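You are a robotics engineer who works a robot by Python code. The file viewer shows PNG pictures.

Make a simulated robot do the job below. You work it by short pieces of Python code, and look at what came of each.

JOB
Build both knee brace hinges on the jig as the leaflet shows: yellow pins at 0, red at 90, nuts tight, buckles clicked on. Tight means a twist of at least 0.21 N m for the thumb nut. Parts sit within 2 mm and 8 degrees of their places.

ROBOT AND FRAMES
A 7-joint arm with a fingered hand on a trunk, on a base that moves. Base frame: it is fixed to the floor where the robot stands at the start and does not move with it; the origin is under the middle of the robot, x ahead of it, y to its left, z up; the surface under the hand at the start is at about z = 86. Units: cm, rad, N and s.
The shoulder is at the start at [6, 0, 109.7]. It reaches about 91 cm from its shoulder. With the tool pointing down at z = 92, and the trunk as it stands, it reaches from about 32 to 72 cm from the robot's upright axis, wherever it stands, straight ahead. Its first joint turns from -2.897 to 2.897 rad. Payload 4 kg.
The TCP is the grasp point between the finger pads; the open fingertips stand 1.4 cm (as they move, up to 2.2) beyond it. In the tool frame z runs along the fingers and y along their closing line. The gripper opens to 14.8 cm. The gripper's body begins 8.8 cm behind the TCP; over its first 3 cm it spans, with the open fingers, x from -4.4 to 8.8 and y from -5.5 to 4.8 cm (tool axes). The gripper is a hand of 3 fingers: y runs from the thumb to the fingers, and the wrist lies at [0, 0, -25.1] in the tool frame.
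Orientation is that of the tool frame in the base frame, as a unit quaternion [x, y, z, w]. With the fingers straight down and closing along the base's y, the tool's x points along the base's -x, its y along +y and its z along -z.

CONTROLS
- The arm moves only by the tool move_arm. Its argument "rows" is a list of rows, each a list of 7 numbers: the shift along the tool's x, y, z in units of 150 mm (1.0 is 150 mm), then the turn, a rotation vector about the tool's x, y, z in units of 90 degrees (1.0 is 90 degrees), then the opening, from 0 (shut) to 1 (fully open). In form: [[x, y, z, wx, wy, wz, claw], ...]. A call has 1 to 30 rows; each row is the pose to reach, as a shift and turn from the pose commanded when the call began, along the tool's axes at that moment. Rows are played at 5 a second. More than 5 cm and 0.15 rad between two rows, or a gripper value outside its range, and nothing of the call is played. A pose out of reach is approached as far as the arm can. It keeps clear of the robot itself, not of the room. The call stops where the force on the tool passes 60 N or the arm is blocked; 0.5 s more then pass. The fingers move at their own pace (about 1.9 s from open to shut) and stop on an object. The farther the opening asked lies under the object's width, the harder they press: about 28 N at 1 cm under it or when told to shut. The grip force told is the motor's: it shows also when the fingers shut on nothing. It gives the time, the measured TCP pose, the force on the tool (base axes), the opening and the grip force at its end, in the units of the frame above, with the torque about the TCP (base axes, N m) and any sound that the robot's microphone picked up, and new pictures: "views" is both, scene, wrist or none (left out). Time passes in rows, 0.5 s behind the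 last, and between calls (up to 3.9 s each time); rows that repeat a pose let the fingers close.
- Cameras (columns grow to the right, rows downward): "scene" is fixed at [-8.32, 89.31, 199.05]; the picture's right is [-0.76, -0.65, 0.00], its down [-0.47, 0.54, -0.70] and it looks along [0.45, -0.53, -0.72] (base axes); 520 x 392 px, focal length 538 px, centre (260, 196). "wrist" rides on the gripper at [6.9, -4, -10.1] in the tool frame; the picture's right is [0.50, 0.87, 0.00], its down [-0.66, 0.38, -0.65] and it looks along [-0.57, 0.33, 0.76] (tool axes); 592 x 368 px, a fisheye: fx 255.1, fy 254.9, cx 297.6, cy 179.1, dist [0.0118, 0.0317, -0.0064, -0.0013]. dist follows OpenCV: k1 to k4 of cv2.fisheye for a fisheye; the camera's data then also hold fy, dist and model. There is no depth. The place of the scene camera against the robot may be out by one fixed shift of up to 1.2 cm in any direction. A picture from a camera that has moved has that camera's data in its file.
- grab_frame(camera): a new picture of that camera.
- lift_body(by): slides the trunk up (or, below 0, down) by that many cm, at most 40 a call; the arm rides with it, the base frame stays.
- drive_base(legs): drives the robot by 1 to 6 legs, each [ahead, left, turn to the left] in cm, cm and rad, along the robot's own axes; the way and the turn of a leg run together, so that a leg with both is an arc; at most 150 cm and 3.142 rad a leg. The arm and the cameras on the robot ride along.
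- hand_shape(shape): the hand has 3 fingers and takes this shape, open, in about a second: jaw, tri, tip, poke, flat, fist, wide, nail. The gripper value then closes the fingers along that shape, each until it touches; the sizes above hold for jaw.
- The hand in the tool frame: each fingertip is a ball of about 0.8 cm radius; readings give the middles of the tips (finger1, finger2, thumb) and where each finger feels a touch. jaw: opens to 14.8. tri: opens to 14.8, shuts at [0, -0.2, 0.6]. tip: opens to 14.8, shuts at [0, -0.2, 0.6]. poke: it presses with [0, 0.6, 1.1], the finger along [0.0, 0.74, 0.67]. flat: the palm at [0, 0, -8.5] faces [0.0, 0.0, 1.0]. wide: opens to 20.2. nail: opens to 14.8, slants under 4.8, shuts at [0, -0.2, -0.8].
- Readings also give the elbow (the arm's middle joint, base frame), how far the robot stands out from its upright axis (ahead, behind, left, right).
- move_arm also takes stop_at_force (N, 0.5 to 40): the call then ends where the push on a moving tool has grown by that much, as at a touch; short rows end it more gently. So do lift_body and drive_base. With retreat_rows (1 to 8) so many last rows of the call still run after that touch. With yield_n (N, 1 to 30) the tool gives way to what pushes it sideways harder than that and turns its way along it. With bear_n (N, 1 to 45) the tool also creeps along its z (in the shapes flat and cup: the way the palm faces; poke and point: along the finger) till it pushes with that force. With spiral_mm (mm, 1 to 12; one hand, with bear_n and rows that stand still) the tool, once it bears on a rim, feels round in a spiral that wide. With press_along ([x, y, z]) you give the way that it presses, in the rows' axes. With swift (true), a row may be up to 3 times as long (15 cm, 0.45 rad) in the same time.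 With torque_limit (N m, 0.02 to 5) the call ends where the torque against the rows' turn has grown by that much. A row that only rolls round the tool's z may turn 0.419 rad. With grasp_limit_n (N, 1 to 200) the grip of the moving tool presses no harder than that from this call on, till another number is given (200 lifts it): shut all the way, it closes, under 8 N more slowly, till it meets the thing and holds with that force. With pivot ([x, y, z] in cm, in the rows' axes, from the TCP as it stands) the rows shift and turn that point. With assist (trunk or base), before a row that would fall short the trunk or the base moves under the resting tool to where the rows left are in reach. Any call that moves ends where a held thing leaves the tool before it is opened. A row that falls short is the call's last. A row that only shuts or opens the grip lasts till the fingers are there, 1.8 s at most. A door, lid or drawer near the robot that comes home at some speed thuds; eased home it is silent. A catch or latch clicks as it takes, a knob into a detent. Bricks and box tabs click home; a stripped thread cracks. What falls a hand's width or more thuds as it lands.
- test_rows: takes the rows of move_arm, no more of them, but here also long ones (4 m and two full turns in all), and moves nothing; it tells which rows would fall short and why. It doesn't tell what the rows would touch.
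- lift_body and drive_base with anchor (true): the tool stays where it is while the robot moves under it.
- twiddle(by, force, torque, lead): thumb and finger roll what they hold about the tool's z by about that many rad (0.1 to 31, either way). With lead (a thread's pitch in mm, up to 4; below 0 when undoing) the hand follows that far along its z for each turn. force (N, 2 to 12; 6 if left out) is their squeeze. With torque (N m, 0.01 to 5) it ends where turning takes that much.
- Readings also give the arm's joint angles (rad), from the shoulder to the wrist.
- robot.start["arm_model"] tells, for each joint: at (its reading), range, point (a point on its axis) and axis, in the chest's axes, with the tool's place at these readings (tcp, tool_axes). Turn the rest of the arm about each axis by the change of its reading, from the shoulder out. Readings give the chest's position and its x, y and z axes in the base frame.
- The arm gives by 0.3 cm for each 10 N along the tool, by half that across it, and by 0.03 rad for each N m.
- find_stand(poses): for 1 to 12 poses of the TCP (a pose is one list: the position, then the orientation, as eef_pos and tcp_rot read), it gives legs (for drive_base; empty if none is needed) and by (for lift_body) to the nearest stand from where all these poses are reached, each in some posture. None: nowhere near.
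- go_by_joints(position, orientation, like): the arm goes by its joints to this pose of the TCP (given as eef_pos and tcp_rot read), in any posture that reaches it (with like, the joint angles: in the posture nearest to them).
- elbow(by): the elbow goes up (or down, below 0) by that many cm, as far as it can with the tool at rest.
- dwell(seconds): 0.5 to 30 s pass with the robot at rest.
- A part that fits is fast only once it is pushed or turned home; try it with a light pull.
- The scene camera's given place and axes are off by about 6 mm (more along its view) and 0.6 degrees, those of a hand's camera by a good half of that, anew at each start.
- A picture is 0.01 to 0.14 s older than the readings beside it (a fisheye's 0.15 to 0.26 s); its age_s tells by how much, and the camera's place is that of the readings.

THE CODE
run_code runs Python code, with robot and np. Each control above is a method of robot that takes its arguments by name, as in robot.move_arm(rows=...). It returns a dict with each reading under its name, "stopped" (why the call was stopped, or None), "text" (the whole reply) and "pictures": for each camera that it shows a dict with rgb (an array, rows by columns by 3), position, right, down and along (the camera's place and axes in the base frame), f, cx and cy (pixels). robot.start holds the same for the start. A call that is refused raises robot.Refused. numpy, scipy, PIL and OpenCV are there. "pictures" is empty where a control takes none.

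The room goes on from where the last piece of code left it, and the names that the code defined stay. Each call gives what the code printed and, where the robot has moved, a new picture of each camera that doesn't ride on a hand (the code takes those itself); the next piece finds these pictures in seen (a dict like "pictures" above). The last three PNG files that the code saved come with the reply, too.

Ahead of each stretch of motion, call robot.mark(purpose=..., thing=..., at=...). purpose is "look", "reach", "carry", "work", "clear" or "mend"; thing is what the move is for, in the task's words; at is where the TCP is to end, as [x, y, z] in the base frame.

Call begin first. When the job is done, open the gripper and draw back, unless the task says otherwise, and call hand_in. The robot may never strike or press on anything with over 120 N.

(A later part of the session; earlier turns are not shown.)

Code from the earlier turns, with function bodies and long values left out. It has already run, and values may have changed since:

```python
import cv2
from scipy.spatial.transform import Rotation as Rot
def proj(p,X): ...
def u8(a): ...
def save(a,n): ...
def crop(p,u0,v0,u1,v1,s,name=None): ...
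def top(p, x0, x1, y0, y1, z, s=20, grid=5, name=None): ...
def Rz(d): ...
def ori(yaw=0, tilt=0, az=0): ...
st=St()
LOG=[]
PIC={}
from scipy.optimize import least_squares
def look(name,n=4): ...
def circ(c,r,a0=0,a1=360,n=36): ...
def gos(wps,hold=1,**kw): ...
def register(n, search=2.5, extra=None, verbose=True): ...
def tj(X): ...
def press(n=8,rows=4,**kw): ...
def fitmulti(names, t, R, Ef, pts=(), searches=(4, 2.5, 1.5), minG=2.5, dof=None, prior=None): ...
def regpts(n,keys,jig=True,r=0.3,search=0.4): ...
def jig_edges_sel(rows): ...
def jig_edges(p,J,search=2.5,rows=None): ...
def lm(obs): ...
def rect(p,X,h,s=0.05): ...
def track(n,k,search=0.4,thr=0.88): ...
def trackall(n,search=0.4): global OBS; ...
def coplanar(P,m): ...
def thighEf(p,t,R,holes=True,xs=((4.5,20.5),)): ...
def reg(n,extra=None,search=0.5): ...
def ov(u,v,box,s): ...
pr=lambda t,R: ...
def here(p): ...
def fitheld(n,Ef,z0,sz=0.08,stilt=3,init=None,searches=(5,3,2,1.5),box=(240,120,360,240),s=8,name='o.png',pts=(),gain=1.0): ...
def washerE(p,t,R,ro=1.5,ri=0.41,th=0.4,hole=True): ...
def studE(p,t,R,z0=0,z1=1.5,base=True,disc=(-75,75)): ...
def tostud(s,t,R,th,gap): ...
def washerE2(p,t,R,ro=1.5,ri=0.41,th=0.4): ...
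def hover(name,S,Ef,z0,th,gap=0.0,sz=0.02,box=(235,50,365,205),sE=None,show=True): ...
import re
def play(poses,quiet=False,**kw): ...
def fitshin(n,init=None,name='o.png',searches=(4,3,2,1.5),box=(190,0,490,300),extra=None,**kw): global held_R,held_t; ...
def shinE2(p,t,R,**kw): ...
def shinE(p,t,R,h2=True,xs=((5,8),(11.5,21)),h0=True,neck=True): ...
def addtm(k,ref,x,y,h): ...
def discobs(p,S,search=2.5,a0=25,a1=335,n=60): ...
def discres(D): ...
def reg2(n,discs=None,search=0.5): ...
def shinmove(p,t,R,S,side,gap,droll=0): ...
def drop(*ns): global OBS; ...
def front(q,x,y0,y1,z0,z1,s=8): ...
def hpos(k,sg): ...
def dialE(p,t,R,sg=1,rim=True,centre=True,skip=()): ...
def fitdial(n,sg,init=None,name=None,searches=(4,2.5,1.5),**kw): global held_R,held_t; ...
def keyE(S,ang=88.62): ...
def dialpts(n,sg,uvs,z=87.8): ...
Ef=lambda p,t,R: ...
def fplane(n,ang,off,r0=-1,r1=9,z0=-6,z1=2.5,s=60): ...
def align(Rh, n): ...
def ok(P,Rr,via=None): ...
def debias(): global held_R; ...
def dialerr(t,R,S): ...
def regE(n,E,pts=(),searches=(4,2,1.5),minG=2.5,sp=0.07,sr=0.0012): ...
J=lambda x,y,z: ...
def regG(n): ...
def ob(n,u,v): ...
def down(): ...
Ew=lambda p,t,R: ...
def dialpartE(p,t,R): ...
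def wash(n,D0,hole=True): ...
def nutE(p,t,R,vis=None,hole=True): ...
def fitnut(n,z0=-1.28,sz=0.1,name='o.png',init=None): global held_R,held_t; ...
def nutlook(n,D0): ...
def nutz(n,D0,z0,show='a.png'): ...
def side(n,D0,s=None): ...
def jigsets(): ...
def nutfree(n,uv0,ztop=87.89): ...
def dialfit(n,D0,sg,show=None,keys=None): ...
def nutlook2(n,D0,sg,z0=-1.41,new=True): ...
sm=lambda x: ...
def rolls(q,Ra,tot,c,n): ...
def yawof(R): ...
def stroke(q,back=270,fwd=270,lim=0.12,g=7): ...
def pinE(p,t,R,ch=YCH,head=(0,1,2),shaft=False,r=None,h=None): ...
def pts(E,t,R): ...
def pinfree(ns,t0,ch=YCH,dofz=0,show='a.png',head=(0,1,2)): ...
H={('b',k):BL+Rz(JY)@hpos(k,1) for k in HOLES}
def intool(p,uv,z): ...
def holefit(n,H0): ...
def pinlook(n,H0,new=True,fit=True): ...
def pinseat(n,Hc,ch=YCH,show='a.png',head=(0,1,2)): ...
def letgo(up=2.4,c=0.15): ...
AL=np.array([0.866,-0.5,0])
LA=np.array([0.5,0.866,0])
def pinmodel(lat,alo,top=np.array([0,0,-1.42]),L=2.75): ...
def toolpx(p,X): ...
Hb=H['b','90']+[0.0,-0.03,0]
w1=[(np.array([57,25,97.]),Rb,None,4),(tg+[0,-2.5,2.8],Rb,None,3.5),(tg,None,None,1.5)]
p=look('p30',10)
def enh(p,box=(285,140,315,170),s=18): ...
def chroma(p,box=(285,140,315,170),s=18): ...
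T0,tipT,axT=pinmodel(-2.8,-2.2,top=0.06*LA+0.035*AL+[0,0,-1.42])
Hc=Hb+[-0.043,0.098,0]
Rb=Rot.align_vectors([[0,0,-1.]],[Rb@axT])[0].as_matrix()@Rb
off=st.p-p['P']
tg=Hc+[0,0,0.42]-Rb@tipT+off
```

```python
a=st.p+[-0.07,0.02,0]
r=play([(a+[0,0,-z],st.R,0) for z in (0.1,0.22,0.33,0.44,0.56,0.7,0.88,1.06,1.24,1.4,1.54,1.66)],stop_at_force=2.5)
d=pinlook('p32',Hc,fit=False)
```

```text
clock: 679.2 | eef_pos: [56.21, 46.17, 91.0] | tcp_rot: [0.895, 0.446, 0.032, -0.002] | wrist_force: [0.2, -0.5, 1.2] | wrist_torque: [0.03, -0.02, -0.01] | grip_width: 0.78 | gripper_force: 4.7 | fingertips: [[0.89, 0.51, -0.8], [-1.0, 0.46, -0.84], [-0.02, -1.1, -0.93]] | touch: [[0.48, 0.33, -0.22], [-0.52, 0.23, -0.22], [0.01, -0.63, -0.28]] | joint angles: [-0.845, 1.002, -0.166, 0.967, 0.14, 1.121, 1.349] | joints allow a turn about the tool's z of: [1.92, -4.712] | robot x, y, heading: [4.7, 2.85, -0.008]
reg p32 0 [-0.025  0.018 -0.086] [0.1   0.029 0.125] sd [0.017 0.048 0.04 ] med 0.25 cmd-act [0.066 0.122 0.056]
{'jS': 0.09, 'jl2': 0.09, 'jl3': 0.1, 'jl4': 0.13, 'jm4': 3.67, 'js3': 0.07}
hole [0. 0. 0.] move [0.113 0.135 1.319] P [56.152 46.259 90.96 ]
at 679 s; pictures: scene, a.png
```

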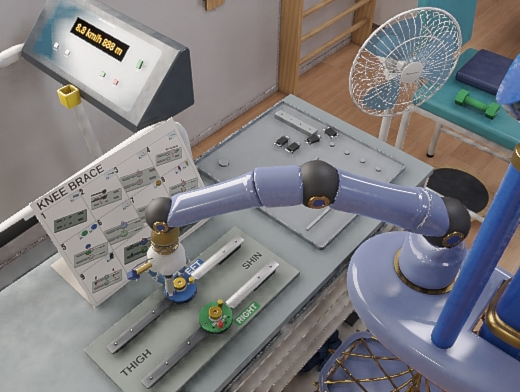

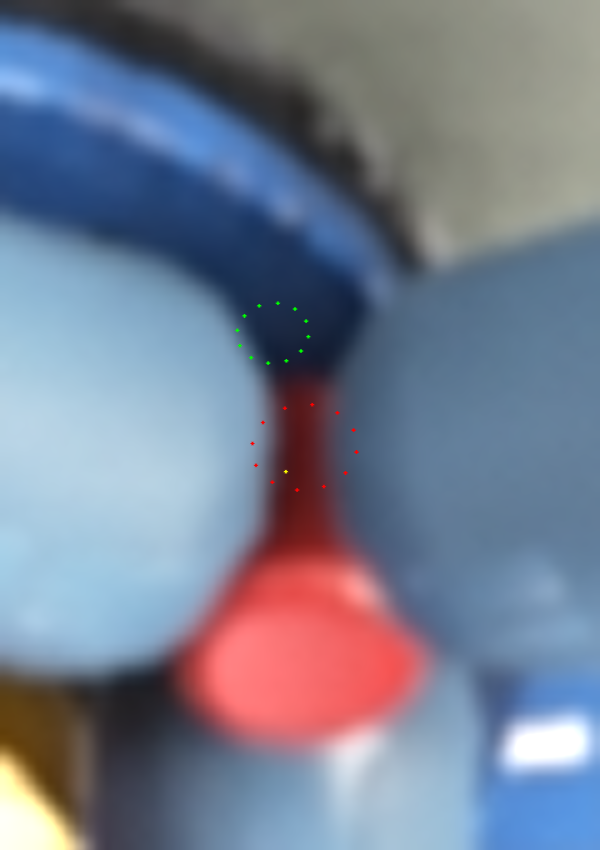

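```python
robot.mark(purpose='clear',thing='second red pin',at=[56.2,46.3,93.4])
r=letgo()
p=look('p33'); reg('p33'); t=pinseat('p33',Hc,ch=(1,0,-1))
a1=crop(PIC['p1'],220,0,500,130,4); a2=crop(PIC['p16'],40,0,180,145,4); a3=crop(PIC['p24'],35,80,175,225,4)
save(np.vstack([a1,np.hstack([a2,a3])]),'b.png')
```

```text
clock: 682.0 | eef_pos: [56.37, 46.43, 93.35] | tcp_rot: [0.894, 0.446, 0.031, -0.002] | wrist_force: [-0.3, -0.6, -0.3] | wrist_torque: [0.0, -0.01, -0.02] | grip_width: 2.24 | gripper_force: 0.1 | fingertips: [[1.68, 0.96, -0.8], [-1.58, 0.98, -0.81], [-0.02, -1.94, -0.8]] | joint angles: [-0.843, 0.977, -0.168, 0.941, 0.136, 1.173, 1.351] | joints allow a turn about the tool's z of: [1.92, -4.712] | robot x, y, heading: [4.7, 2.85, -0.008]
reg p33 0 [-0.086 -0.088 -0.076] [ 0.303 -0.183  0.106] sd [0.047 0.098 0.075] med 0.36 cmd-act [0.017 0.151 0.106]
{'jS': 0.12, 'jHI': 0.09, 'jl1': 0.54, 'js3': 0.19}
fit t [56.24  46.394 92.628] ypr [0. 0. 0.] med 0.39
top over dial [-0.014  0.017  1.678]
at 682 s; pictures: scene, a.png, b.png
```

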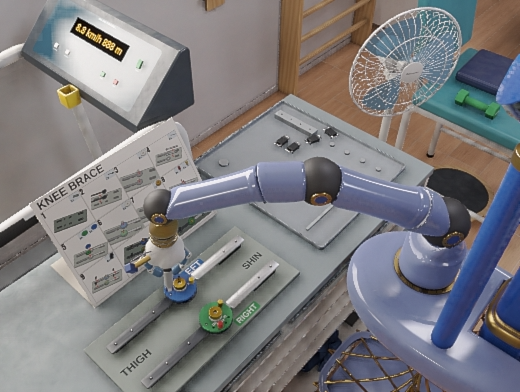

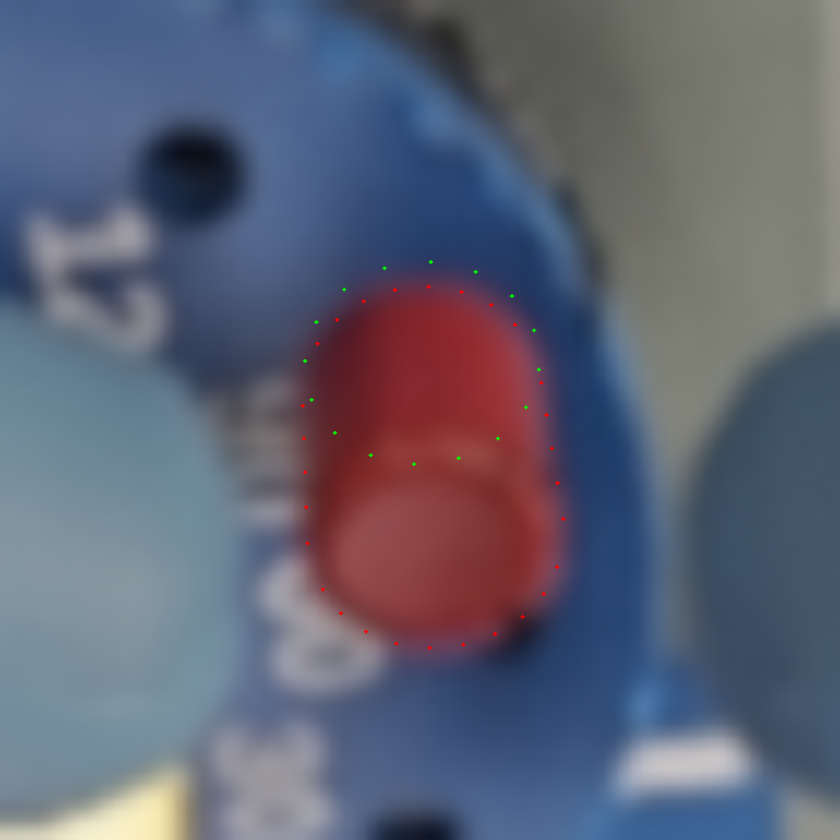

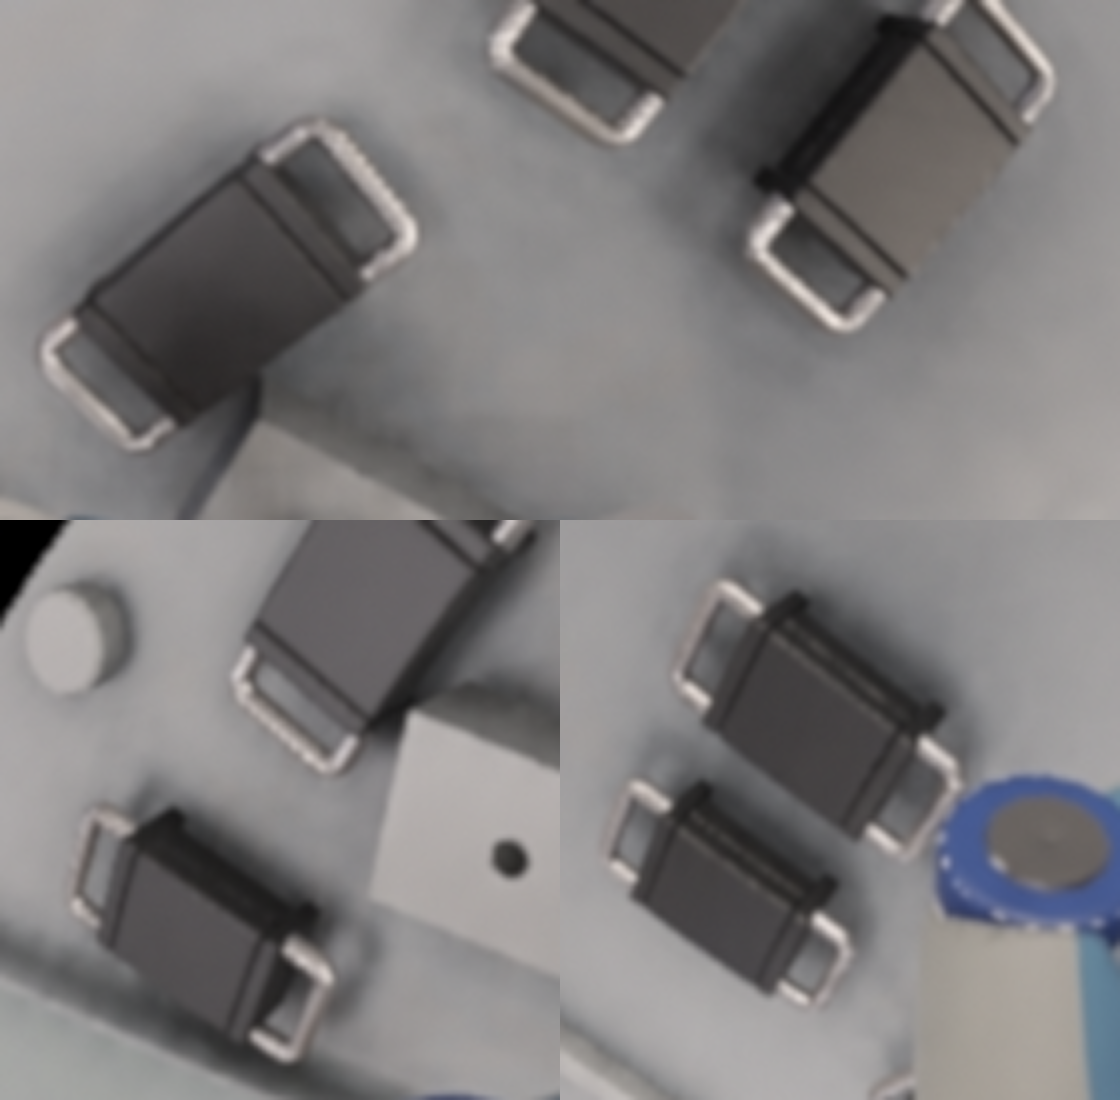

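```python
h120=H['b','120']
for n in ('p29','p30','p31','p32','p33'):
    h=holefit(n,h120+[-0.03,0.08,0]); print(n,h-h120)
hk=[holefit(n,H['b','key']) for n in ('p30','p33')]; print([h-H['b','key'] for h in hk])
h90=holefit('p30',Hc); dlt=holefit('p33',h120+[-0.03,0.08,0])-holefit('p30',h120+[-0.03,0.08,0]); print(dlt)
t=pinseat('p33',h90+dlt,ch=(1,0,-1))
```

```text
fit t [55.325 47.627 90.951] ypr [0. 0. 0.] med 0.18
p29 [-0.014  0.097  0.   ]
fit t [55.325 47.627 90.951] ypr [0. 0. 0.] med 0.2
p30 [-0.014  0.097  0.   ]
fit t [55.282 47.565 90.951] ypr [0. 0. 0.] med 0.68
p31 [-0.057  0.035  0.   ]
fit t [55.795 47.836 90.951] ypr [0. 0. 0.] med 0.08
p32 [0.456 0.305 0.   ]
fit t [55.293 47.549 90.951] ypr [0. 0. 0.] med 0.68
p33 [-0.046  0.019  0.   ]
fit t [53.622 47.902 90.951] ypr [0. 0. 0.] med 0.08
fit t [53.639 48.046 90.951] ypr [0. 0. 0.] med 0.28
[array([ 0.011, -0.228,  0.   ]), array([ 0.028, -0.083,  0.   ])]
fit t [56.256 46.377 90.951] ypr [0. 0. 0.] med 0.38
fit t [55.293 47.549 90.951] ypr [0. 0. 0.] med 0.68
fit t [55.325 47.627 90.951] ypr [0. 0. 0.] med 0.2
[-0.032 -0.078  0.   ]
fit t [56.24  46.413 92.658] ypr [0. 0. 0.] med 0.37
top over dial [0.016 0.114 1.708]
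at 682 s; pictures: a.png
```

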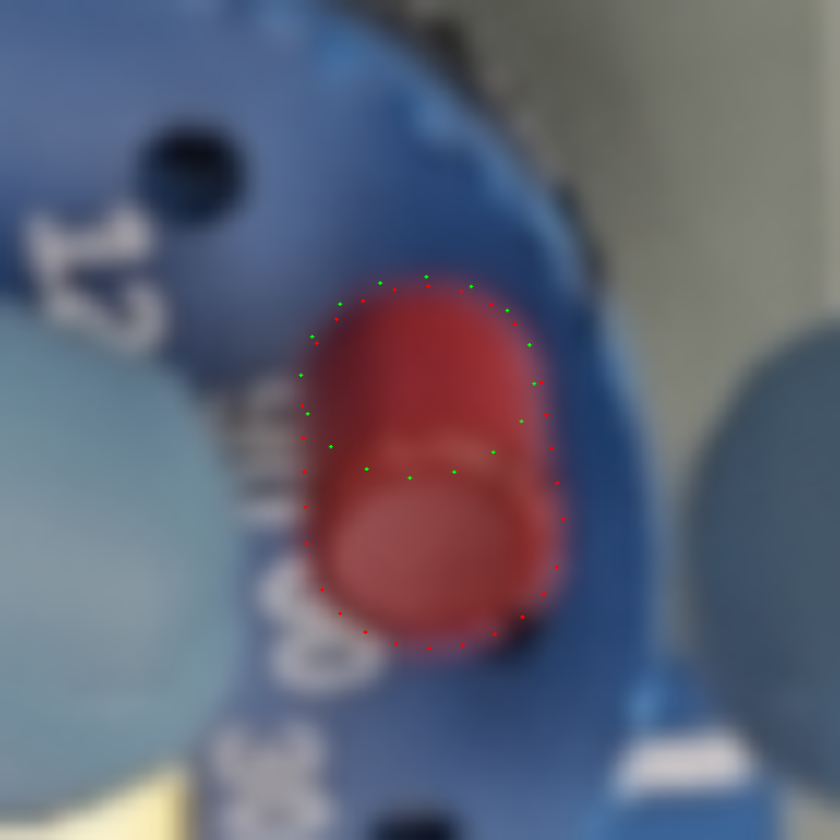

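```python
vis=[]
for n,p in PIC.items():
    if p.get('model')!='fisheye' or 'position' not in p: continue
    out=[]
    for B in ((66.6,-16.5,87.7),(71.1,-16.5,87.7),(64.1,-24,87.7),(62.6,-31,87.7)):
        B=np.array(B); uv=proj(p,B); v=p['position']-B; D=np.linalg.norm(v)
        if 10<uv[0]<580 and 10<uv[1]<358 and D<24 and np.hypot(uv[0]-297,uv[1]-179)<280: out.append('%d/%d/%d'%(D,np.degrees(np.arctan2(v[1],v[0])),np.degrees(np.arcsin(v[2]/D))))
        else: out.append('-')
    if any(o!='-' for o in out): print(n,out)
```

```text
b2 ['-', '-', '23/177/27', '23/157/27']
b3 ['-', '-', '23/177/27', '23/157/27']
b4 ['-', '-', '23/177/29', '23/157/29']
b6 ['-', '-', '23/178/22', '23/159/22']
b7 ['-', '-', '23/178/23', '23/159/23']
b8 ['-', '-', '23/178/22', '23/159/22']
b9 ['-', '-', '23/178/25', '23/159/26']
b11 ['-', '-', '23/168/25', '-']
b12 ['-', '-', '23/169/22', '-']
c1 ['-', '-', '22/-161/33', '20/176/36']
c2 ['-', '-', '21/-160/25', '19/178/28']
i2 ['-', '10/110/65', '-', '-']
i3 ['11/94/51', '13/124/45', '-', '-']
i4 ['18/139/30', '21/148/25', '22/118/24', '-']
i6 ['14/92/46', '15/116/43', '20/83/31', '-']
i7 ['17/83/46', '17/105/45', '23/78/31', '-']
i8 ['14/85/37', '15/106/36', '21/79/24', '-']
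i9 ['16/85/43', '16/106/42', '22/79/29', '-']
i13 ['19/128/39', '21/139/34', '23/109/31', '-']
i14 ['18/128/36', '21/139/31', '23/109/28', '-']
j1 ['19/101/40', '20/117/37', '-', '-']
j2 ['18/96/30', '19/111/28', '-', '-']
j3 ['19/96/36', '20/112/34', '-', '-']
k1 ['20/73/36', '19/89/37', '-', '-']
k2 ['20/73/36', '19/89/37', '-', '-']
k3 ['18/71/27', '18/87/28', '-', '-']
k4 ['18/77/30', '18/94/30', '-', '-']
k5 ['17/78/32', '17/96/32', '-', '-']
k6 ['17/78/31', '17/96/32', '-', '-']
p1 ['-', '16/-159/59', '14/98/71', '18/85/50']
p2 ['-', '13/-159/54', '12/96/67', '16/85/44']
p3 ['-', '13/-159/54', '12/96/67', '16/85/43']
p4 ['-', '16/-159/61', '15/95/71', '18/85/51']
p9 ['-', '-', '14/53/66', '18/67/46']
p10 ['-', '-', '12/54/62', '16/67/41']
p11 ['-', '-', '15/53/68', '19/66/48']
p16 ['-', '-', '15/33/56', '19/53/42']
p17 ['-', '-', '13/34/52', '18/54/37']
p18 ['-', '-', '16/34/60', '20/54/44']
p24 ['21/-11/41', '18/-15/50', '23/13/37', '-']
p25 ['20/-12/35', '17/-16/44', '22/12/31', '-']
p26 ['20/-12/35', '16/-16/43', '22/11/31', '-']
p27 ['22/-12/42', '19/-17/51', '-', '-']
p28 ['22/-12/42', '19/-17/51', '-', '-']
at 682 s; pictures: none, as the robot has not moved
```

```python
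ims=[top(PIC[n],58,75,-35,-12,87.75,s=26,grid=2) for n in ('p2','p10','i6','p25')]
save(np.vstack([np.hstack(ims[:2]),np.hstack(ims[2:])]),'a.png')
def zoom(n,X,w=45,s=6):
    p=PIC[n]; uv=proj(p,np.array(X,float)); M=np.array([[1/s,0,uv[0]-w],[0,1/s,uv[1]-w]])
    return np.clip(255*(np.clip(cv2.warpAffine(p['rgb'].astype(np.float32),M,(2*w*s,2*w*s),flags=cv2.INTER_CUBIC|cv2.WARP_INVERSE_MAP),0,255)/255)**0.6,0,255)
save(np.vstack([np.hstack([zoom('p26',(71.1,-16.5,87.5)),zoom('i8',(71.1,-16.5,87.5))]),np.hstack([zoom('p3',(62.6,-31,87.5)),zoom('p2',(71.1,-16.5,87.5))])]),'b.png')
```

```text
at 682 s; pictures: a.png, b.png
```

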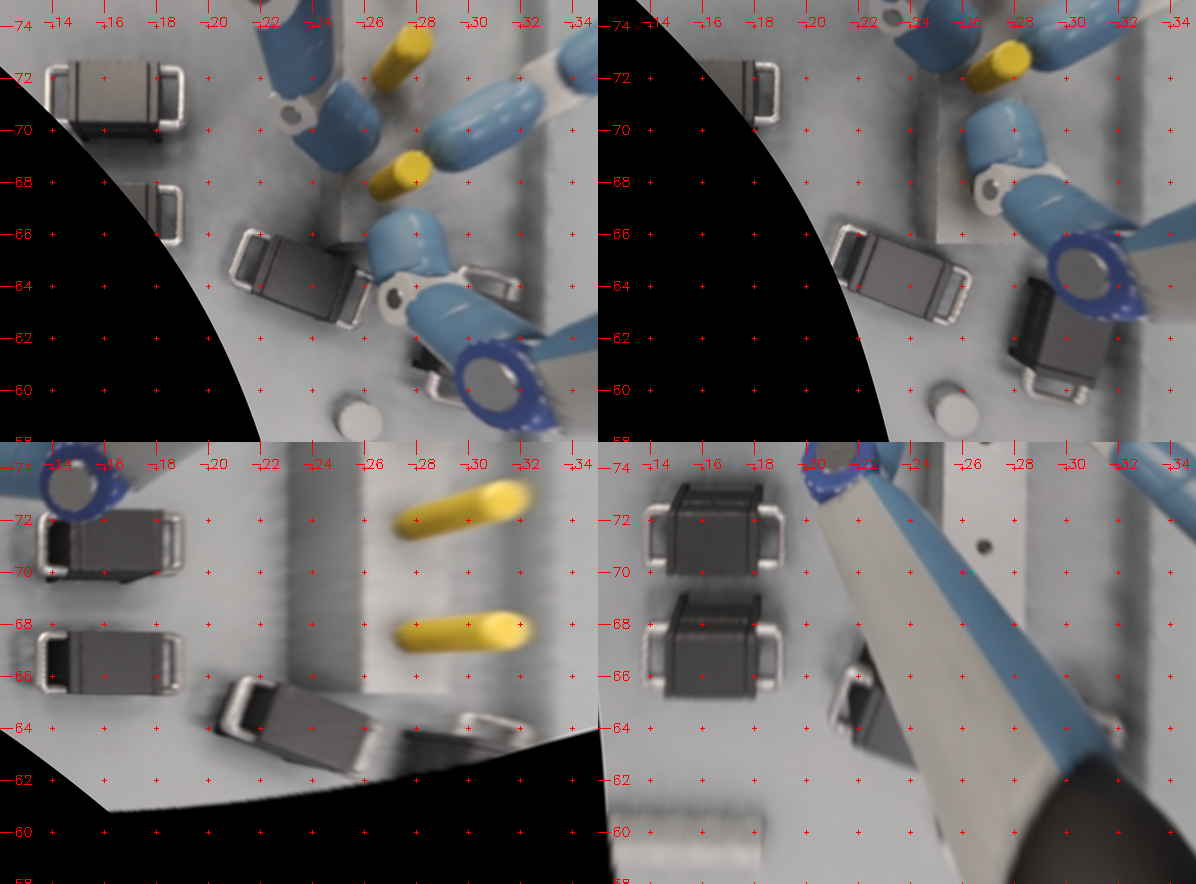

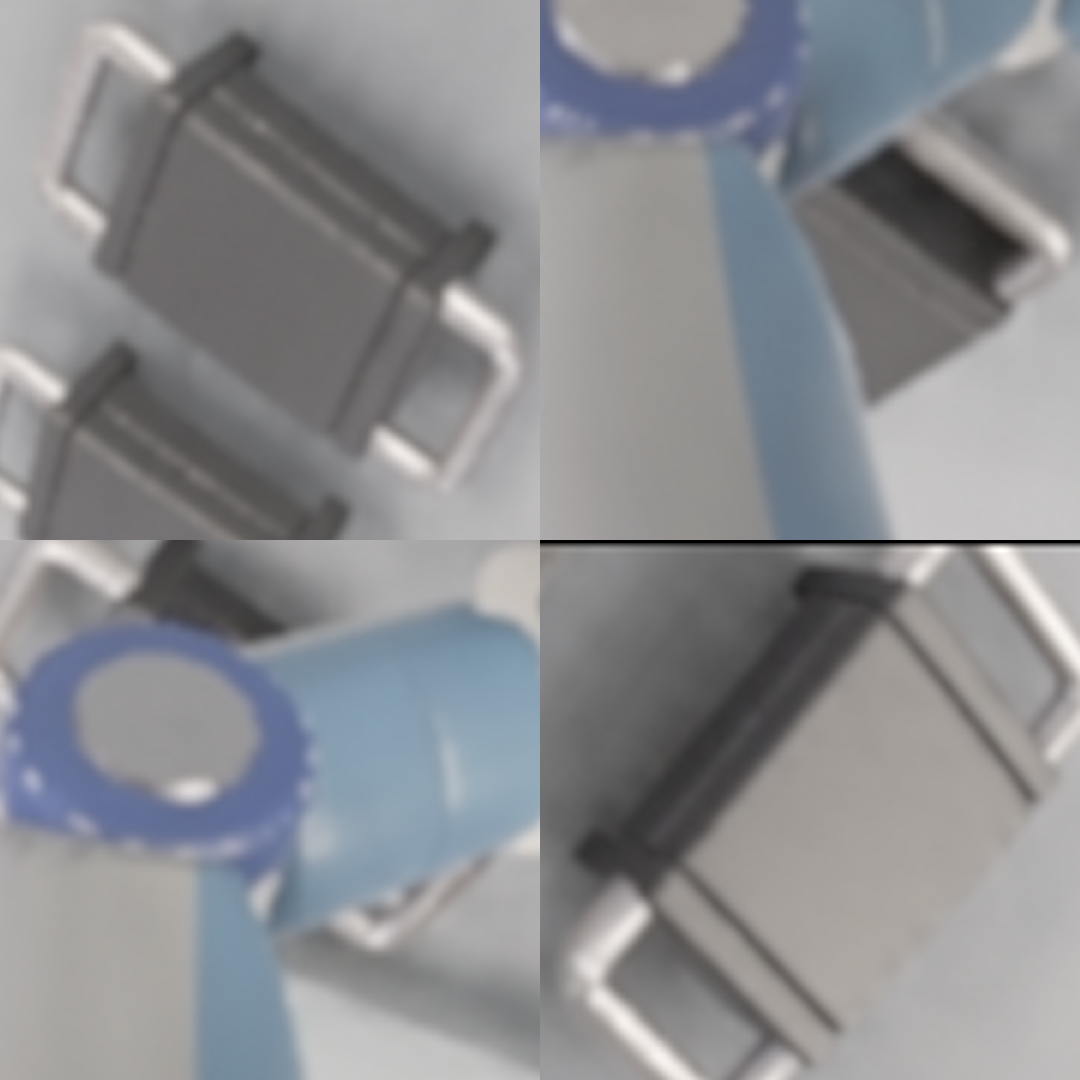

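```python
PEG={'LT':J(6.05,14.94,0.5),'RT':J(-6.04,14.95,0.5),'LS':J(6.05,-15.06,1.42),'RS':J(-6.04,-15.05,1.42)}
for k,B in PEG.items():
    o=[]
    for n,p in PIC.items():
        if p.get('model')!='fisheye' or 'position' not in p: continue
        uv=proj(p,B); v=p['position']-B; D=np.linalg.norm(v)
        if 10<uv[0]<580 and 10<uv[1]<358 and D<22 and np.hypot(uv[0]-297,uv[1]-179)<280: o.append('%s:%d/%d/%d(%d,%d)'%(n,D,np.degrees(np.arctan2(v[1],v[0])),np.degrees(np.arcsin(v[2]/D)),uv[0],uv[1]))
    print(k,B,o)
print([n for n in PIC][:30])
```

```text
LT [53.899 60.126 89.421] ['a8:18/-80/46(236,224)', 'a9:17/-80/43(235,239)', 'a10:17/-80/43(235,240)', 'b14:18/-176/43(504,127)', 'b15:16/-175/39(535,146)', 'b16:16/-175/37(541,157)', 'b17:16/-175/35(549,164)', 'g20:19/-127/48(504,29)', 'g21:19/-127/47(508,32)', 'g22:19/-127/47(509,31)', 'g23:19/-126/46(512,29)', 'g24:18/-126/45(518,32)', 'g25:17/-126/42(531,38)', 'i10:18/-124/47(506,17)', 'i11:17/-123/44(525,22)', 'i12:19/-123/49(495,13)', 'j4:18/-124/48(503,10)', 'j6:17/-124/47(505,11)', 'j8:21/-63/36(99,157)']
RT [41.813 60.427 89.421] ['b14:13/-144/81(350,14)', 'b16:10/-126/81(359,10)', 'b17:9/-132/79(369,11)', 'h6:18/-54/52(100,31)', 'h7:17/-55/51(95,32)', 'h8:17/-54/50(89,36)', 'h9:17/-54/49(85,39)', 'h10:16/-54/46(72,43)', 'i15:18/-124/47(504,20)', 'i16:18/-123/47(507,18)', 'i17:18/-123/47(506,17)', 'i18:17/-123/45(518,19)', 'i19:19/-123/50(490,11)', 'k11:20/-121/40(506,119)', 'k12:20/-121/38(510,128)', 'k13:21/-63/35(94,155)', 'k14:18/-58/43(71,51)', 'k15_0:21/-63/36(93,154)', 'k15_1:21/-63/35(93,156)', 'k15_2:21/-63/35(92,155)', 'k19:17/-58/44(72,38)', 'k20:17/-58/44(71,40)']
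LS [53.178 30.135 90.341] ['c3:18/121/47(86,34)', 'c4:17/121/42(61,39)', 'c6:18/121/46(79,34)', 'e5:18/99/43(248,204)', 'e6:17/98/42(251,210)', 'e7:17/98/41(249,212)', 'e8:16/98/38(245,227)', 'e9:16/98/35(240,239)', 'e10:17/104/47(280,185)', 'f8:21/136/28(383,285)', 'f9:21/136/28(385,286)', 'f10:21/136/26(386,296)', 'g26:21/113/55(242,144)', 'j8:20/60/34(517,148)', 'p5:19/127/41(127,147)', 'p6:19/127/39(117,155)', 'p7:18/127/36(108,167)', 'p8:20/126/41(122,147)', 'p12:20/158/38(67,100)', 'p13:20/159/37(62,107)', 'p14:19/158/33(46,118)', 'p15:21/158/38(66,101)']
RS [41.092 30.435 90.341] ['C:19/147/81(276,25)', 'd4:17/118/44(69,31)', 'd5:17/121/44(70,39)', 'd6:17/121/41(59,47)', 'd7:20/121/49(98,31)', 'e5:20/52/37(102,130)', 'e6:19/51/36(101,131)', 'e7:19/51/35(101,133)', 'e8:19/51/32(89,144)', 'e9:18/51/29(77,152)', 'e10:19/51/42(119,136)', 'f5:17/97/43(253,207)', 'f6:17/97/43(251,207)', 'f7:17/97/43(253,207)', 'f8:16/96/39(243,222)', 'f9:16/96/38(244,224)', 'f10:15/97/36(241,235)', 'k9:20/58/36(516,128)', 'k10:20/59/37(516,127)', 'k11:21/115/34(105,173)', 'k12:21/115/33(97,176)', 'k13:20/59/34(513,151)', 'k15_0:20/60/34(514,151)', 'k15_1:20/60/34(513,152)', 'k15_2:20/60/34(513,152)', 'p19:19/128/41(49,55)', 'p20:19/128/40(46,58)', 'p21:18/129/39(45,60)', 'p23:19/129/41(54,57)']
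['W0', 'A', 'B', 'C', 'L', 'a1', 'a2', 'a3', 'a4', 'a5', 'a6', 'a7', 'a8', 'a9', 'a10', 'a11', 'b1', 'b2', 'b3', 'b4', 'b5', 'b6', 'b7', 'b8', 'b9', 'b10', 'b11', 'b12', 'b13', 'b14']
at 682 s; pictures: none, as the robot has not moved
```

```python
L=[('b17','RT'),('a10','LT'),('p7','LS'),('k12','RS'),('p14','LS'),('k13','RS')]
ims=[]
for n,k in L:
    p=PIC[n]; B=PEG[k]; w=22 if n!='b17' else 30; s=9 if n!='b17' else 6.6
    uv=proj(p,B); M=np.array([[1/s,0,uv[0]-w],[0,1/s,uv[1]-w]])
    im=u8(np.clip(cv2.warpAffine(p['rgb'].astype(np.float32),M,(396,396),flags=cv2.INTER_CUBIC|cv2.WARP_INVERSE_MAP)*1.2,0,255)).copy()
    X=np.vstack([circ(B,0.4,n=10)[0],B+np.outer([0,0.25,0.5],[0,0,1])])
    for q in (proj(p,X)-uv+w)*s: cv2.circle(im,(int(q[0]),int(q[1])),1,(255,0,0),-1)
    ims.append(im)
save(np.vstack([np.hstack(ims[:3]),np.hstack(ims[3:])]),'a.png')
save(cv2.resize(PIC['L']['rgb'].astype(np.float32),None,fx=2.2,fy=2.2,interpolation=cv2.INTER_CUBIC),'b.png')
```

```text
at 682 s; pictures: a.png, b.png
```

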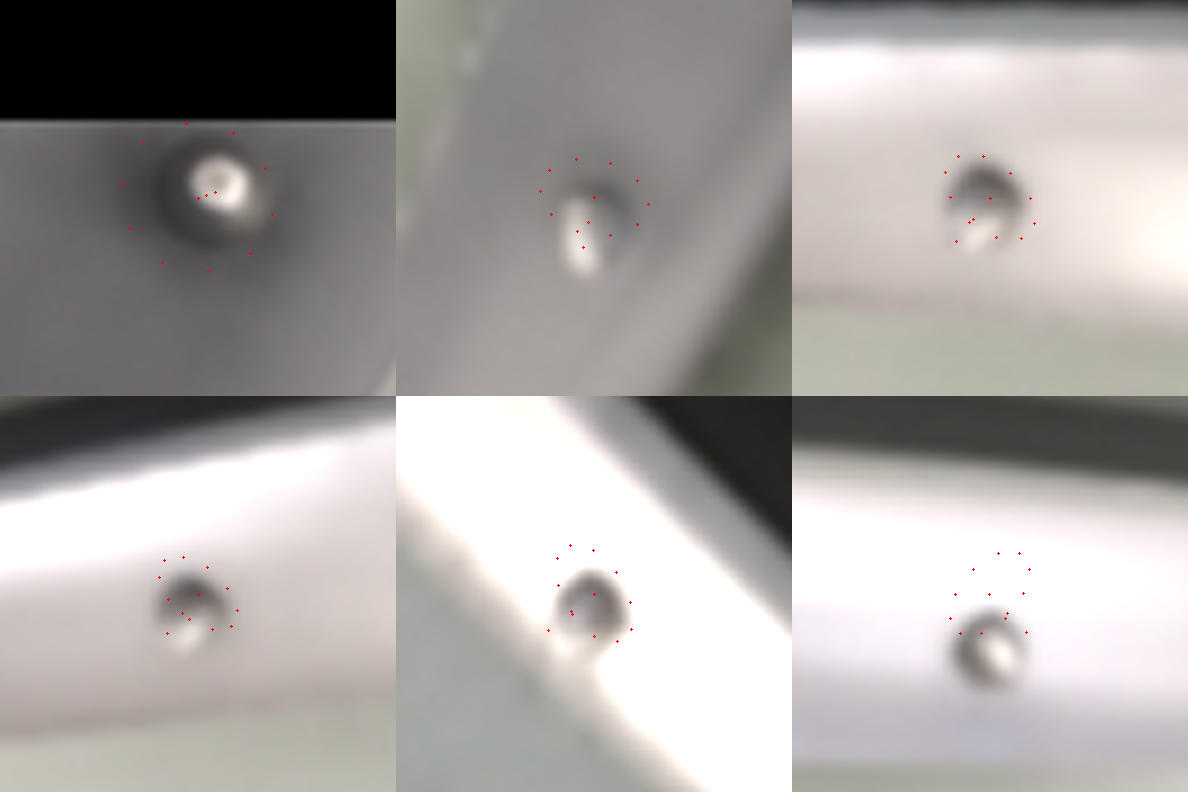

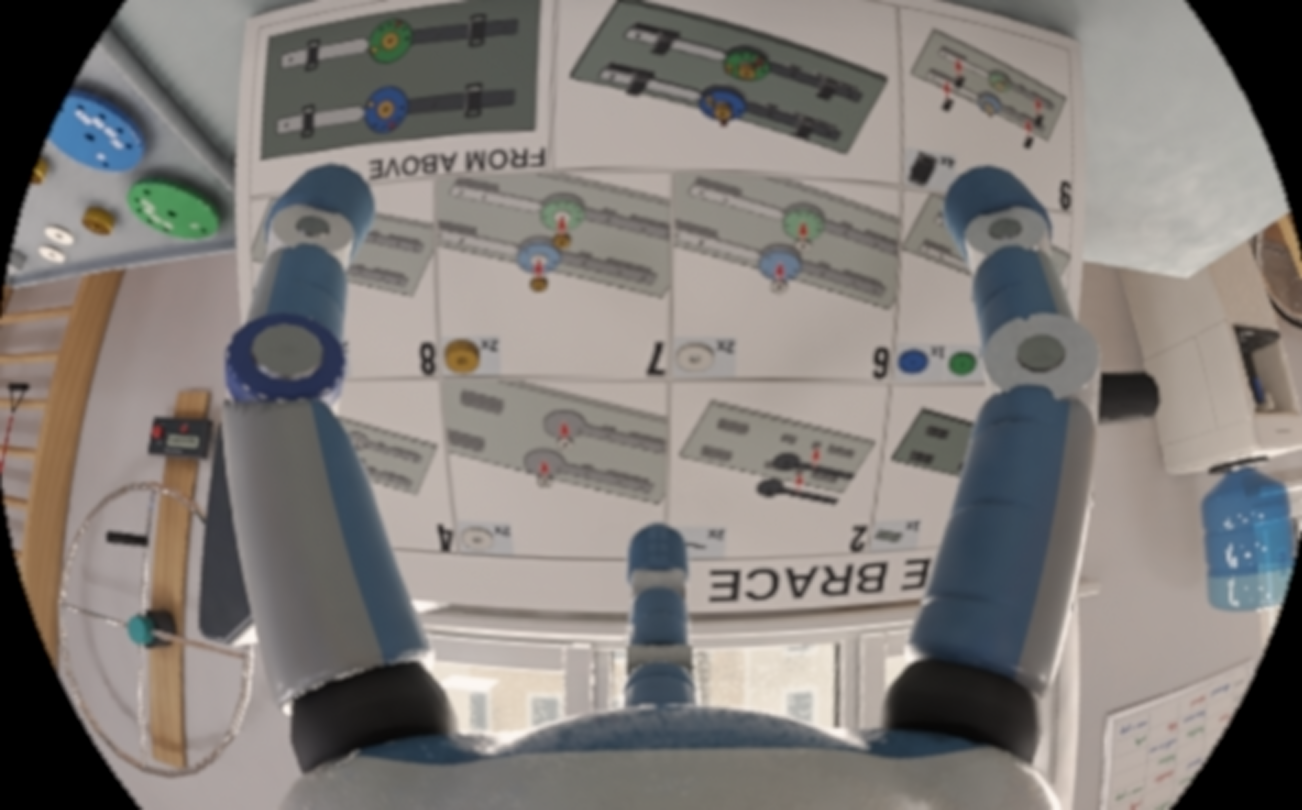

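```python
for l in LOG[:70]:
    t_=l['text']; m=re.search(r'clock: ([\d.]+)',t_); sh=re.search(r'shape: (\w+)',t_); tc=re.search(r'touch: (.*)',t_)
    if tc and float(m.group(1))<150: print(m.group(1),sh.group(1),l['eef_pos'],l['grip_width'],l['gripper_force'],l['fingertips'],tc.group(1))
save(np.hstack([crop(PIC['e5'],170,60,430,260,2.3),crop(PIC['a9'],170,60,430,260,2.3)]),'a.png')
```

```text
14.6 jaw [52.42, -3.84, 88.09] 5.96 0.0 [[3.26, 1.84, 0.64], [-3.32, 1.89, 0.54], [0.08, -3.83, 0.57]] [[3.32, 1.78, 1.49], -, -]
16.5 jaw [52.49, -3.93, 88.22] 3.35 2.6 [[2.41, 1.35, 0.57], [-1.84, 1.08, 0.73], [0.04, -2.79, 0.64]] [-, [-1.89, 0.38, 0.72], [-0.03, -2.09, 0.63]]
17.1 jaw [52.48, -3.96, 88.19] 3.09 14.6 [[1.12, 1.02, 0.1], [-0.75, 1.06, 0.33], [-0.04, -2.65, 0.65]] [[1.15, 0.41, 0.21], [-0.8, 0.53, 0.3], [0.0, -2.2, 0.55]]
18.4 jaw [52.35, -3.67, 93.34] 2.98 15.2 [[1.3, 0.82, 0.22], [-0.71, 0.78, 0.27], [-0.01, -2.78, 0.56]] [[1.26, 0.19, 0.31], [-0.71, 0.26, 0.31], [0.0, -2.35, 0.65]]
20.9 jaw [54.41, 19.05, 94.79] 2.93 15.2 [[1.22, 0.71, 0.32], [-0.71, 0.78, 0.27], [-0.01, -2.78, 0.56]] [[1.19, 0.18, 0.38], [-0.63, 0.29, 0.25], [0.05, -2.42, 0.54]]
23.5 jaw [56.2, 45.15, 94.04] 2.93 15.1 [[1.22, 0.71, 0.32], [-0.71, 0.78, 0.27], [-0.01, -2.78, 0.56]] [[1.28, 0.26, 0.55], [-0.75, 0.29, 0.37], [0.0, -2.3, 0.57]]
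25.1 jaw [52.58, 53.19, 91.03] 2.93 15.3 [[1.22, 0.71, 0.32], [-0.71, 0.78, 0.27], [-0.01, -2.78, 0.56]] [[1.31, 0.19, 0.59], [-0.73, 0.34, 0.36], [0.03, -2.29, 0.62]]
27.2 jaw [52.66, 53.39, 89.69] 2.96 14.8 [[1.22, 0.71, 0.32], [-0.69, 0.81, 0.43], [-0.01, -2.78, 0.56]] [[1.41, 0.28, 0.69], [-0.7, 0.24, 0.46], [-0.07, -2.25, 0.61]]
28.1 jaw [52.68, 53.32, 89.64] 3.0 15.0 [[1.29, 0.66, 0.21], [-0.76, 0.79, 0.3], [-0.01, -2.78, 0.56]] [[1.25, 0.26, 0.46], [-0.69, 0.32, 0.44], [-0.06, -2.32, 0.6]]
29.2 jaw [52.73, 53.36, 89.52] 5.33 0.0 [[2.56, 1.42, 0.52], [-2.26, 1.52, 0.45], [0.0, -3.84, 0.54]] [-, [-2.39, 1.18, 1.35], -]
38.0 jaw [50.32, -18.87, 88.07] 5.63 0.1 [[3.09, 1.73, 0.65], [-3.02, 1.85, 0.59], [0.0, -3.57, 0.59]] [[2.98, 1.9, 1.48], -, -]
40.4 jaw [50.31, -18.85, 88.09] 2.87 11.3 [[0.61, 0.78, 0.24], [-0.74, 0.8, 0.19], [-0.02, -2.76, 0.57]] [[0.47, 0.31, 0.41], [-0.72, 0.28, 0.42], [0.04, -2.32, 0.85]]
51.7 nail [49.57, -19.34, 86.45] 4.86 0.0 [[2.81, 1.62, -0.96], [-2.67, 1.65, -0.75], [0.04, -3.06, -0.79]] [-, [-2.34, 1.35, -0.04], -]
54.2 nail [49.61, -19.27, 86.5] 3.23 3.0 [[1.98, 1.15, -0.79], [-0.74, 0.66, -0.66], [0.01, -3.36, -0.73]] [-, [-0.66, 0.16, -0.46], [0.06, -2.67, -0.5]]
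55.6 nail [49.51, -19.37, 86.4] 3.02 9.4 [[1.21, 0.71, -1.24], [-0.28, 0.63, -0.93], [-0.07, -3.14, -0.92]] [[0.78, 0.27, -1.11], [-0.23, 0.08, -0.83], [0.05, -2.51, -0.77]]
56.7 nail [49.45, -19.43, 87.92] 2.99 9.6 [[1.2, 0.61, -1.23], [-0.11, 0.43, -1.07], [0.02, -2.95, -0.79]] [-, [0.0, -0.01, -0.81], [0.4, -2.6, -0.01]]
58.3 nail [50.02, -15.94, 88.19] 3.01 9.6 [[1.2, 0.61, -1.23], [-0.11, 0.43, -1.07], [0.02, -2.95, -0.79]] [-, [0.01, -0.06, -0.96], [0.44, -2.64, 0.0]]
59.7 nail [50.0, -16.05, 87.64] 3.01 9.9 [[1.2, 0.61, -1.23], [-0.1, 0.51, -1.08], [0.02, -2.95, -0.79]] [-, [0.01, 0.11, -1.03], [0.31, -2.68, -0.05]]
62.2 nail [49.78, -16.48, 86.6] 4.81 0.1 [[2.74, 1.47, -0.79], [-2.7, 1.59, -0.84], [-0.02, -3.21, -0.74]] [[4.5, 3.33, -1.28], -, -]
64.3 nail [49.85, -16.47, 86.64] 3.45 0.1 [[2.21, 1.33, -0.78], [-1.07, 0.72, -0.67], [0.05, -3.25, -0.76]] [-, [-0.95, -0.02, -0.25], [0.09, -2.65, -0.49]]
65.2 nail [49.79, -16.54, 86.57] 3.06 14.3 [[1.2, 0.75, -1.24], [-0.2, 0.54, -1.11], [0.09, -2.95, -0.8]] [-, [-0.11, 0.17, -0.92], [0.15, -2.44, -0.77]]
66.3 nail [49.8, -16.41, 87.97] 3.05 14.2 [[1.2, 0.75, -1.24], [-0.14, 0.7, -1.09], [0.09, -2.95, -0.8]] [-, [-0.03, 0.29, -0.99], [0.13, -2.55, -0.81]]
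72.1 nail [42.66, 52.58, 91.47] 3.0 14.6 [[1.18, 0.64, -1.11], [-0.08, 0.51, -1.15], [0.01, -3.1, -0.82]] [-, [-0.03, 0.26, -0.95], [0.02, -2.57, -0.92]]
73.7 nail [42.69, 52.51, 88.77] 3.0 13.7 [[1.18, 0.64, -1.11], [-0.08, 0.51, -1.15], [0.01, -3.1, -0.82]] [-, [0.03, 0.22, -1.08], [0.07, -2.56, -0.83]]
74.7 nail [42.86, 52.57, 88.12] 3.0 14.0 [[1.18, 0.64, -1.11], [-0.08, 0.51, -1.15], [0.01, -3.1, -0.82]] [-, [0.02, 0.08, -1.0], [0.01, -2.56, -0.82]]
76.1 nail [42.55, 52.57, 87.61] 2.89 13.7 [[1.06, 0.7, -1.32], [-0.17, 0.19, -1.17], [-0.01, -2.86, -0.93]] [-, [0.18, 0.16, -0.78], [-0.03, -2.43, -1.05]]
76.8 nail [42.53, 52.57, 87.59] 2.9 14.1 [[1.14, 0.65, -1.32], [-0.17, 0.19, -1.17], [0.03, -2.82, -0.85]] [-, [0.28, 0.15, -0.79], [0.07, -2.29, -1.0]]
78.4 nail [42.49, 52.99, 88.03] 4.97 0.0 [[2.87, 1.57, -0.75], [-3.51, 2.29, -1.08], [-0.03, -4.14, -0.06]] [-, [-5.5, 2.69, -2.19], [-0.53, -3.91, 0.81]]
88.4 nail [52.64, -26.38, 86.62] 2.65 4.5 [[1.76, 0.92, -0.81], [-1.83, 1.03, -0.86], [-0.01, -2.12, -0.99]] [[1.16, 0.65, -0.86], [-1.19, 0.84, -0.92], [-0.08, -1.42, -0.91]]
93.7 nail [53.29, 45.16, 93.76] 2.61 5.5 [[1.73, 0.84, -0.89], [-1.78, 0.88, -0.9], [-0.09, -2.08, -0.79]] [[1.12, 0.64, -0.96], [-1.32, 0.72, -0.94], [-0.04, -1.56, -0.82]]
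95.2 nail [53.55, 45.05, 91.53] 2.61 4.6 [[1.77, 0.99, -0.92], [-1.84, 1.0, -0.85], [-0.03, -2.1, -0.84]] [[1.23, 0.65, -0.91], [-1.3, 0.87, -0.87], [-0.11, -1.52, -0.91]]
96.9 nail [53.52, 45.16, 89.62] 2.61 4.6 [[1.77, 0.99, -0.92], [-1.88, 0.93, -0.96], [-0.03, -2.1, -0.84]] [[1.16, 0.65, -0.9], [-1.25, 0.68, -0.83], [-0.03, -1.61, -0.83]]
105.1 nail [63.45, 5.98, 86.44] 4.04 0.1 [[2.38, 1.39, -0.75], [-2.49, 1.42, -0.87], [0.01, -2.76, -0.81]] [[4.19, 2.23, -0.74], -, -]
107.6 nail [63.45, 5.99, 86.42] 2.49 5.0 [[1.59, 0.91, -0.79], [-1.73, 1.04, -0.94], [0.03, -2.13, -0.82]] [[1.29, 0.36, -0.23], [-1.31, 0.67, -0.33], [0.21, -1.57, -0.34]]
108.9 nail [63.33, 5.82, 88.81] 2.4 4.1 [[1.59, 0.91, -0.79], [-1.66, 0.83, -0.95], [0.04, -2.12, -0.79]] [[1.45, 0.26, -0.06], [-1.29, 0.48, -0.06], [0.29, -1.6, -0.12]]
113.3 nail [41.75, 45.72, 92.37] 2.45 3.2 [[1.59, 0.91, -0.79], [-1.79, 0.92, -0.86], [0.0, -2.07, -0.89]] [[1.34, 0.39, -0.06], [-1.45, 0.56, -0.19], [0.3, -1.46, -0.16]]
114.1 nail [41.33, 45.56, 92.42] 2.43 3.2 [[1.59, 0.91, -0.79], [-1.79, 0.92, -0.86], [0.0, -2.07, -0.89]] [[1.34, 0.32, -0.12], [-1.43, 0.6, -0.11], [0.31, -1.46, -0.18]]
115.9 nail [41.28, 45.47, 91.5] 2.43 4.2 [[1.61, 0.96, -0.9], [-1.86, 1.03, -0.92], [-0.02, -2.12, -0.79]] [[1.22, 0.39, -0.27], [-1.39, 0.57, -0.23], [0.36, -1.64, -0.1]]
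116.9 nail [41.24, 45.62, 91.4] 2.44 5.2 [[1.61, 0.96, -0.9], [-1.84, 0.94, -0.76], [-0.06, -2.13, -0.94]] [[1.31, 0.31, -0.26], [-1.4, 0.52, -0.1], [0.37, -1.61, -0.18]]
128.7 nail [49.42, -10.81, 86.71] 2.62 13.7 [[1.23, 1.05, -1.1], [-1.24, 1.01, -1.09], [0.01, -2.58, -0.78]] [[1.19, 0.48, -1.11], [-1.24, 0.5, -1.08], [-0.01, -2.1, -0.88]]
130.3 nail [49.51, -10.4, 90.61] 2.61 13.2 [[1.23, 1.05, -1.1], [-1.24, 1.01, -1.09], [0.01, -2.58, -0.78]] [[1.13, 0.51, -1.14], [-1.23, 0.46, -1.06], [-0.09, -2.21, -0.8]]
134.3 nail [54.09, 36.01, 92.05] 2.55 12.6 [[1.02, 0.98, -1.09], [-1.26, 1.07, -1.25], [0.01, -2.58, -0.78]] [[1.11, 0.46, -1.12], [-1.21, 0.51, -1.05], [0.07, -2.13, -0.84]]
135.3 nail [53.96, 35.77, 91.36] 2.55 12.8 [[1.03, 0.96, -1.17], [-1.26, 1.07, -1.25], [0.01, -2.58, -0.78]] [[1.13, 0.44, -1.09], [-1.13, 0.52, -1.1], [-0.03, -2.06, -0.88]]
135.9 nail [53.89, 36.0, 91.34] 2.55 12.8 [[1.03, 0.96, -1.17], [-1.26, 1.07, -1.25], [0.01, -2.58, -0.78]] [[1.04, 0.46, -1.11], [-1.2, 0.5, -1.14], [0.01, -2.12, -0.82]]
137.5 nail [54.05, 36.13, 89.93] 2.55 12.8 [[1.03, 0.96, -1.17], [-1.26, 1.07, -1.25], [0.01, -2.58, -0.78]] [[1.18, 0.46, -1.07], [-1.22, 0.53, -1.03], [0.08, -2.08, -0.82]]
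139.3 nail [54.09, 35.93, 89.09] 2.56 13.0 [[1.02, 0.94, -1.19], [-1.07, 0.97, -1.18], [0.01, -2.58, -0.78]] [[1.0, 0.5, -1.1], [-1.11, 0.45, -1.05], [0.01, -2.09, -0.94]]
at 682 s; pictures: a.png
```

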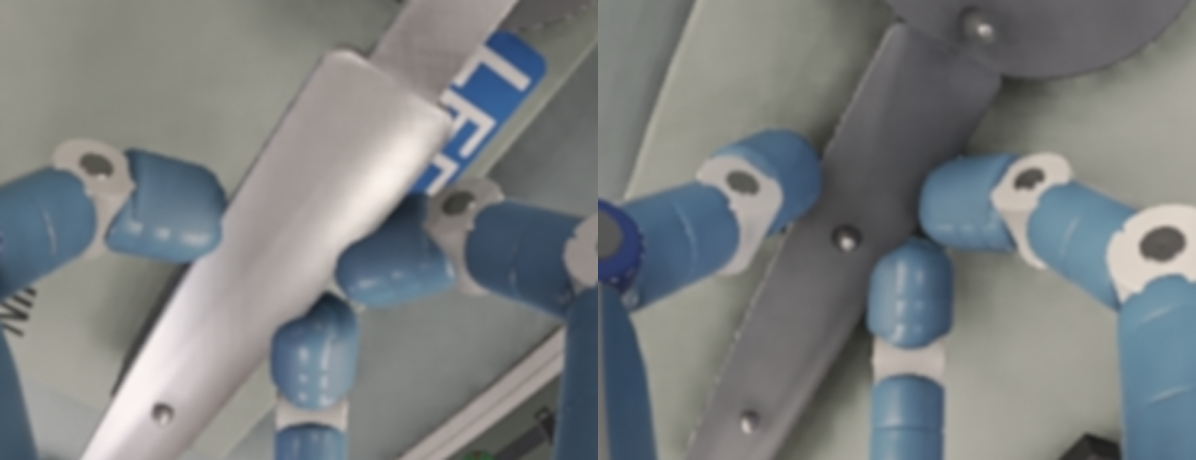

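```python
def zpx(n,X,xy,w=45,s=6): return proj(PIC[n],np.array(X,float))-w+np.array(xy,float)/s
c=(71.1,-16.5,87.5)
# buckle frame: X long axis, Y across, z=0 on top
def model(q):
    x,y,yaw,L,W,Hh,tw,D=q; R=Rz(yaw); t=np.array([x,y,86.55+Hh])
    P={'nl':(L/2,-W/2,0),'nr':(-L/2,-W/2,0),'fl':(L/2,W/2,0),'fr':(-L/2,W/2,0),'lo':(L/2,-W/2,-Hh),'li':(L/2-tw,-W/2,-Hh),'ri':(-L/2+tw,-W/2,-Hh),'ro':(-L/2,-W/2,-Hh),'bl':(L/2-tw,-W/2,-D),'br':(-L/2+tw,-W/2,-D),'sl':(L/2-tw,-W/2,0),'sr':(-L/2+tw,-W/2,0),'tl':(L/2-tw,W/2,0),'tr':(-L/2+tw,W/2,0)}
    return {k:R@np.array(v)+t for k,v in P.items()}
ob={'nl':(160,90),'nr':(443,296),'fl':(93,263),'fr':(360,460),'lo':(238,31),'li':(263,50),'ri':(472,221),'ro':(497,242),'bl':(238,70),'br':(450,229),'sl':(187,108),'sr':(412,274),'tl':(122,277),'tr':(332,434)}
f=lambda q:np.concatenate([proj(PIC['p26'],model(q)[k])-zpx('p26',c,v) for k,v in ob.items()])
so=least_squares(f,[71.2,-16.4,90,3.4,2.4,1.35,0.35,0.9],loss='soft_l1'); print(so.x,np.abs(so.fun).mean())
```

```text
[ 71.208 -16.53   89.365   3.429   2.379   1.253   0.354   0.857] 0.44032000713147873
at 682 s; pictures: none, as the robot has not moved
```

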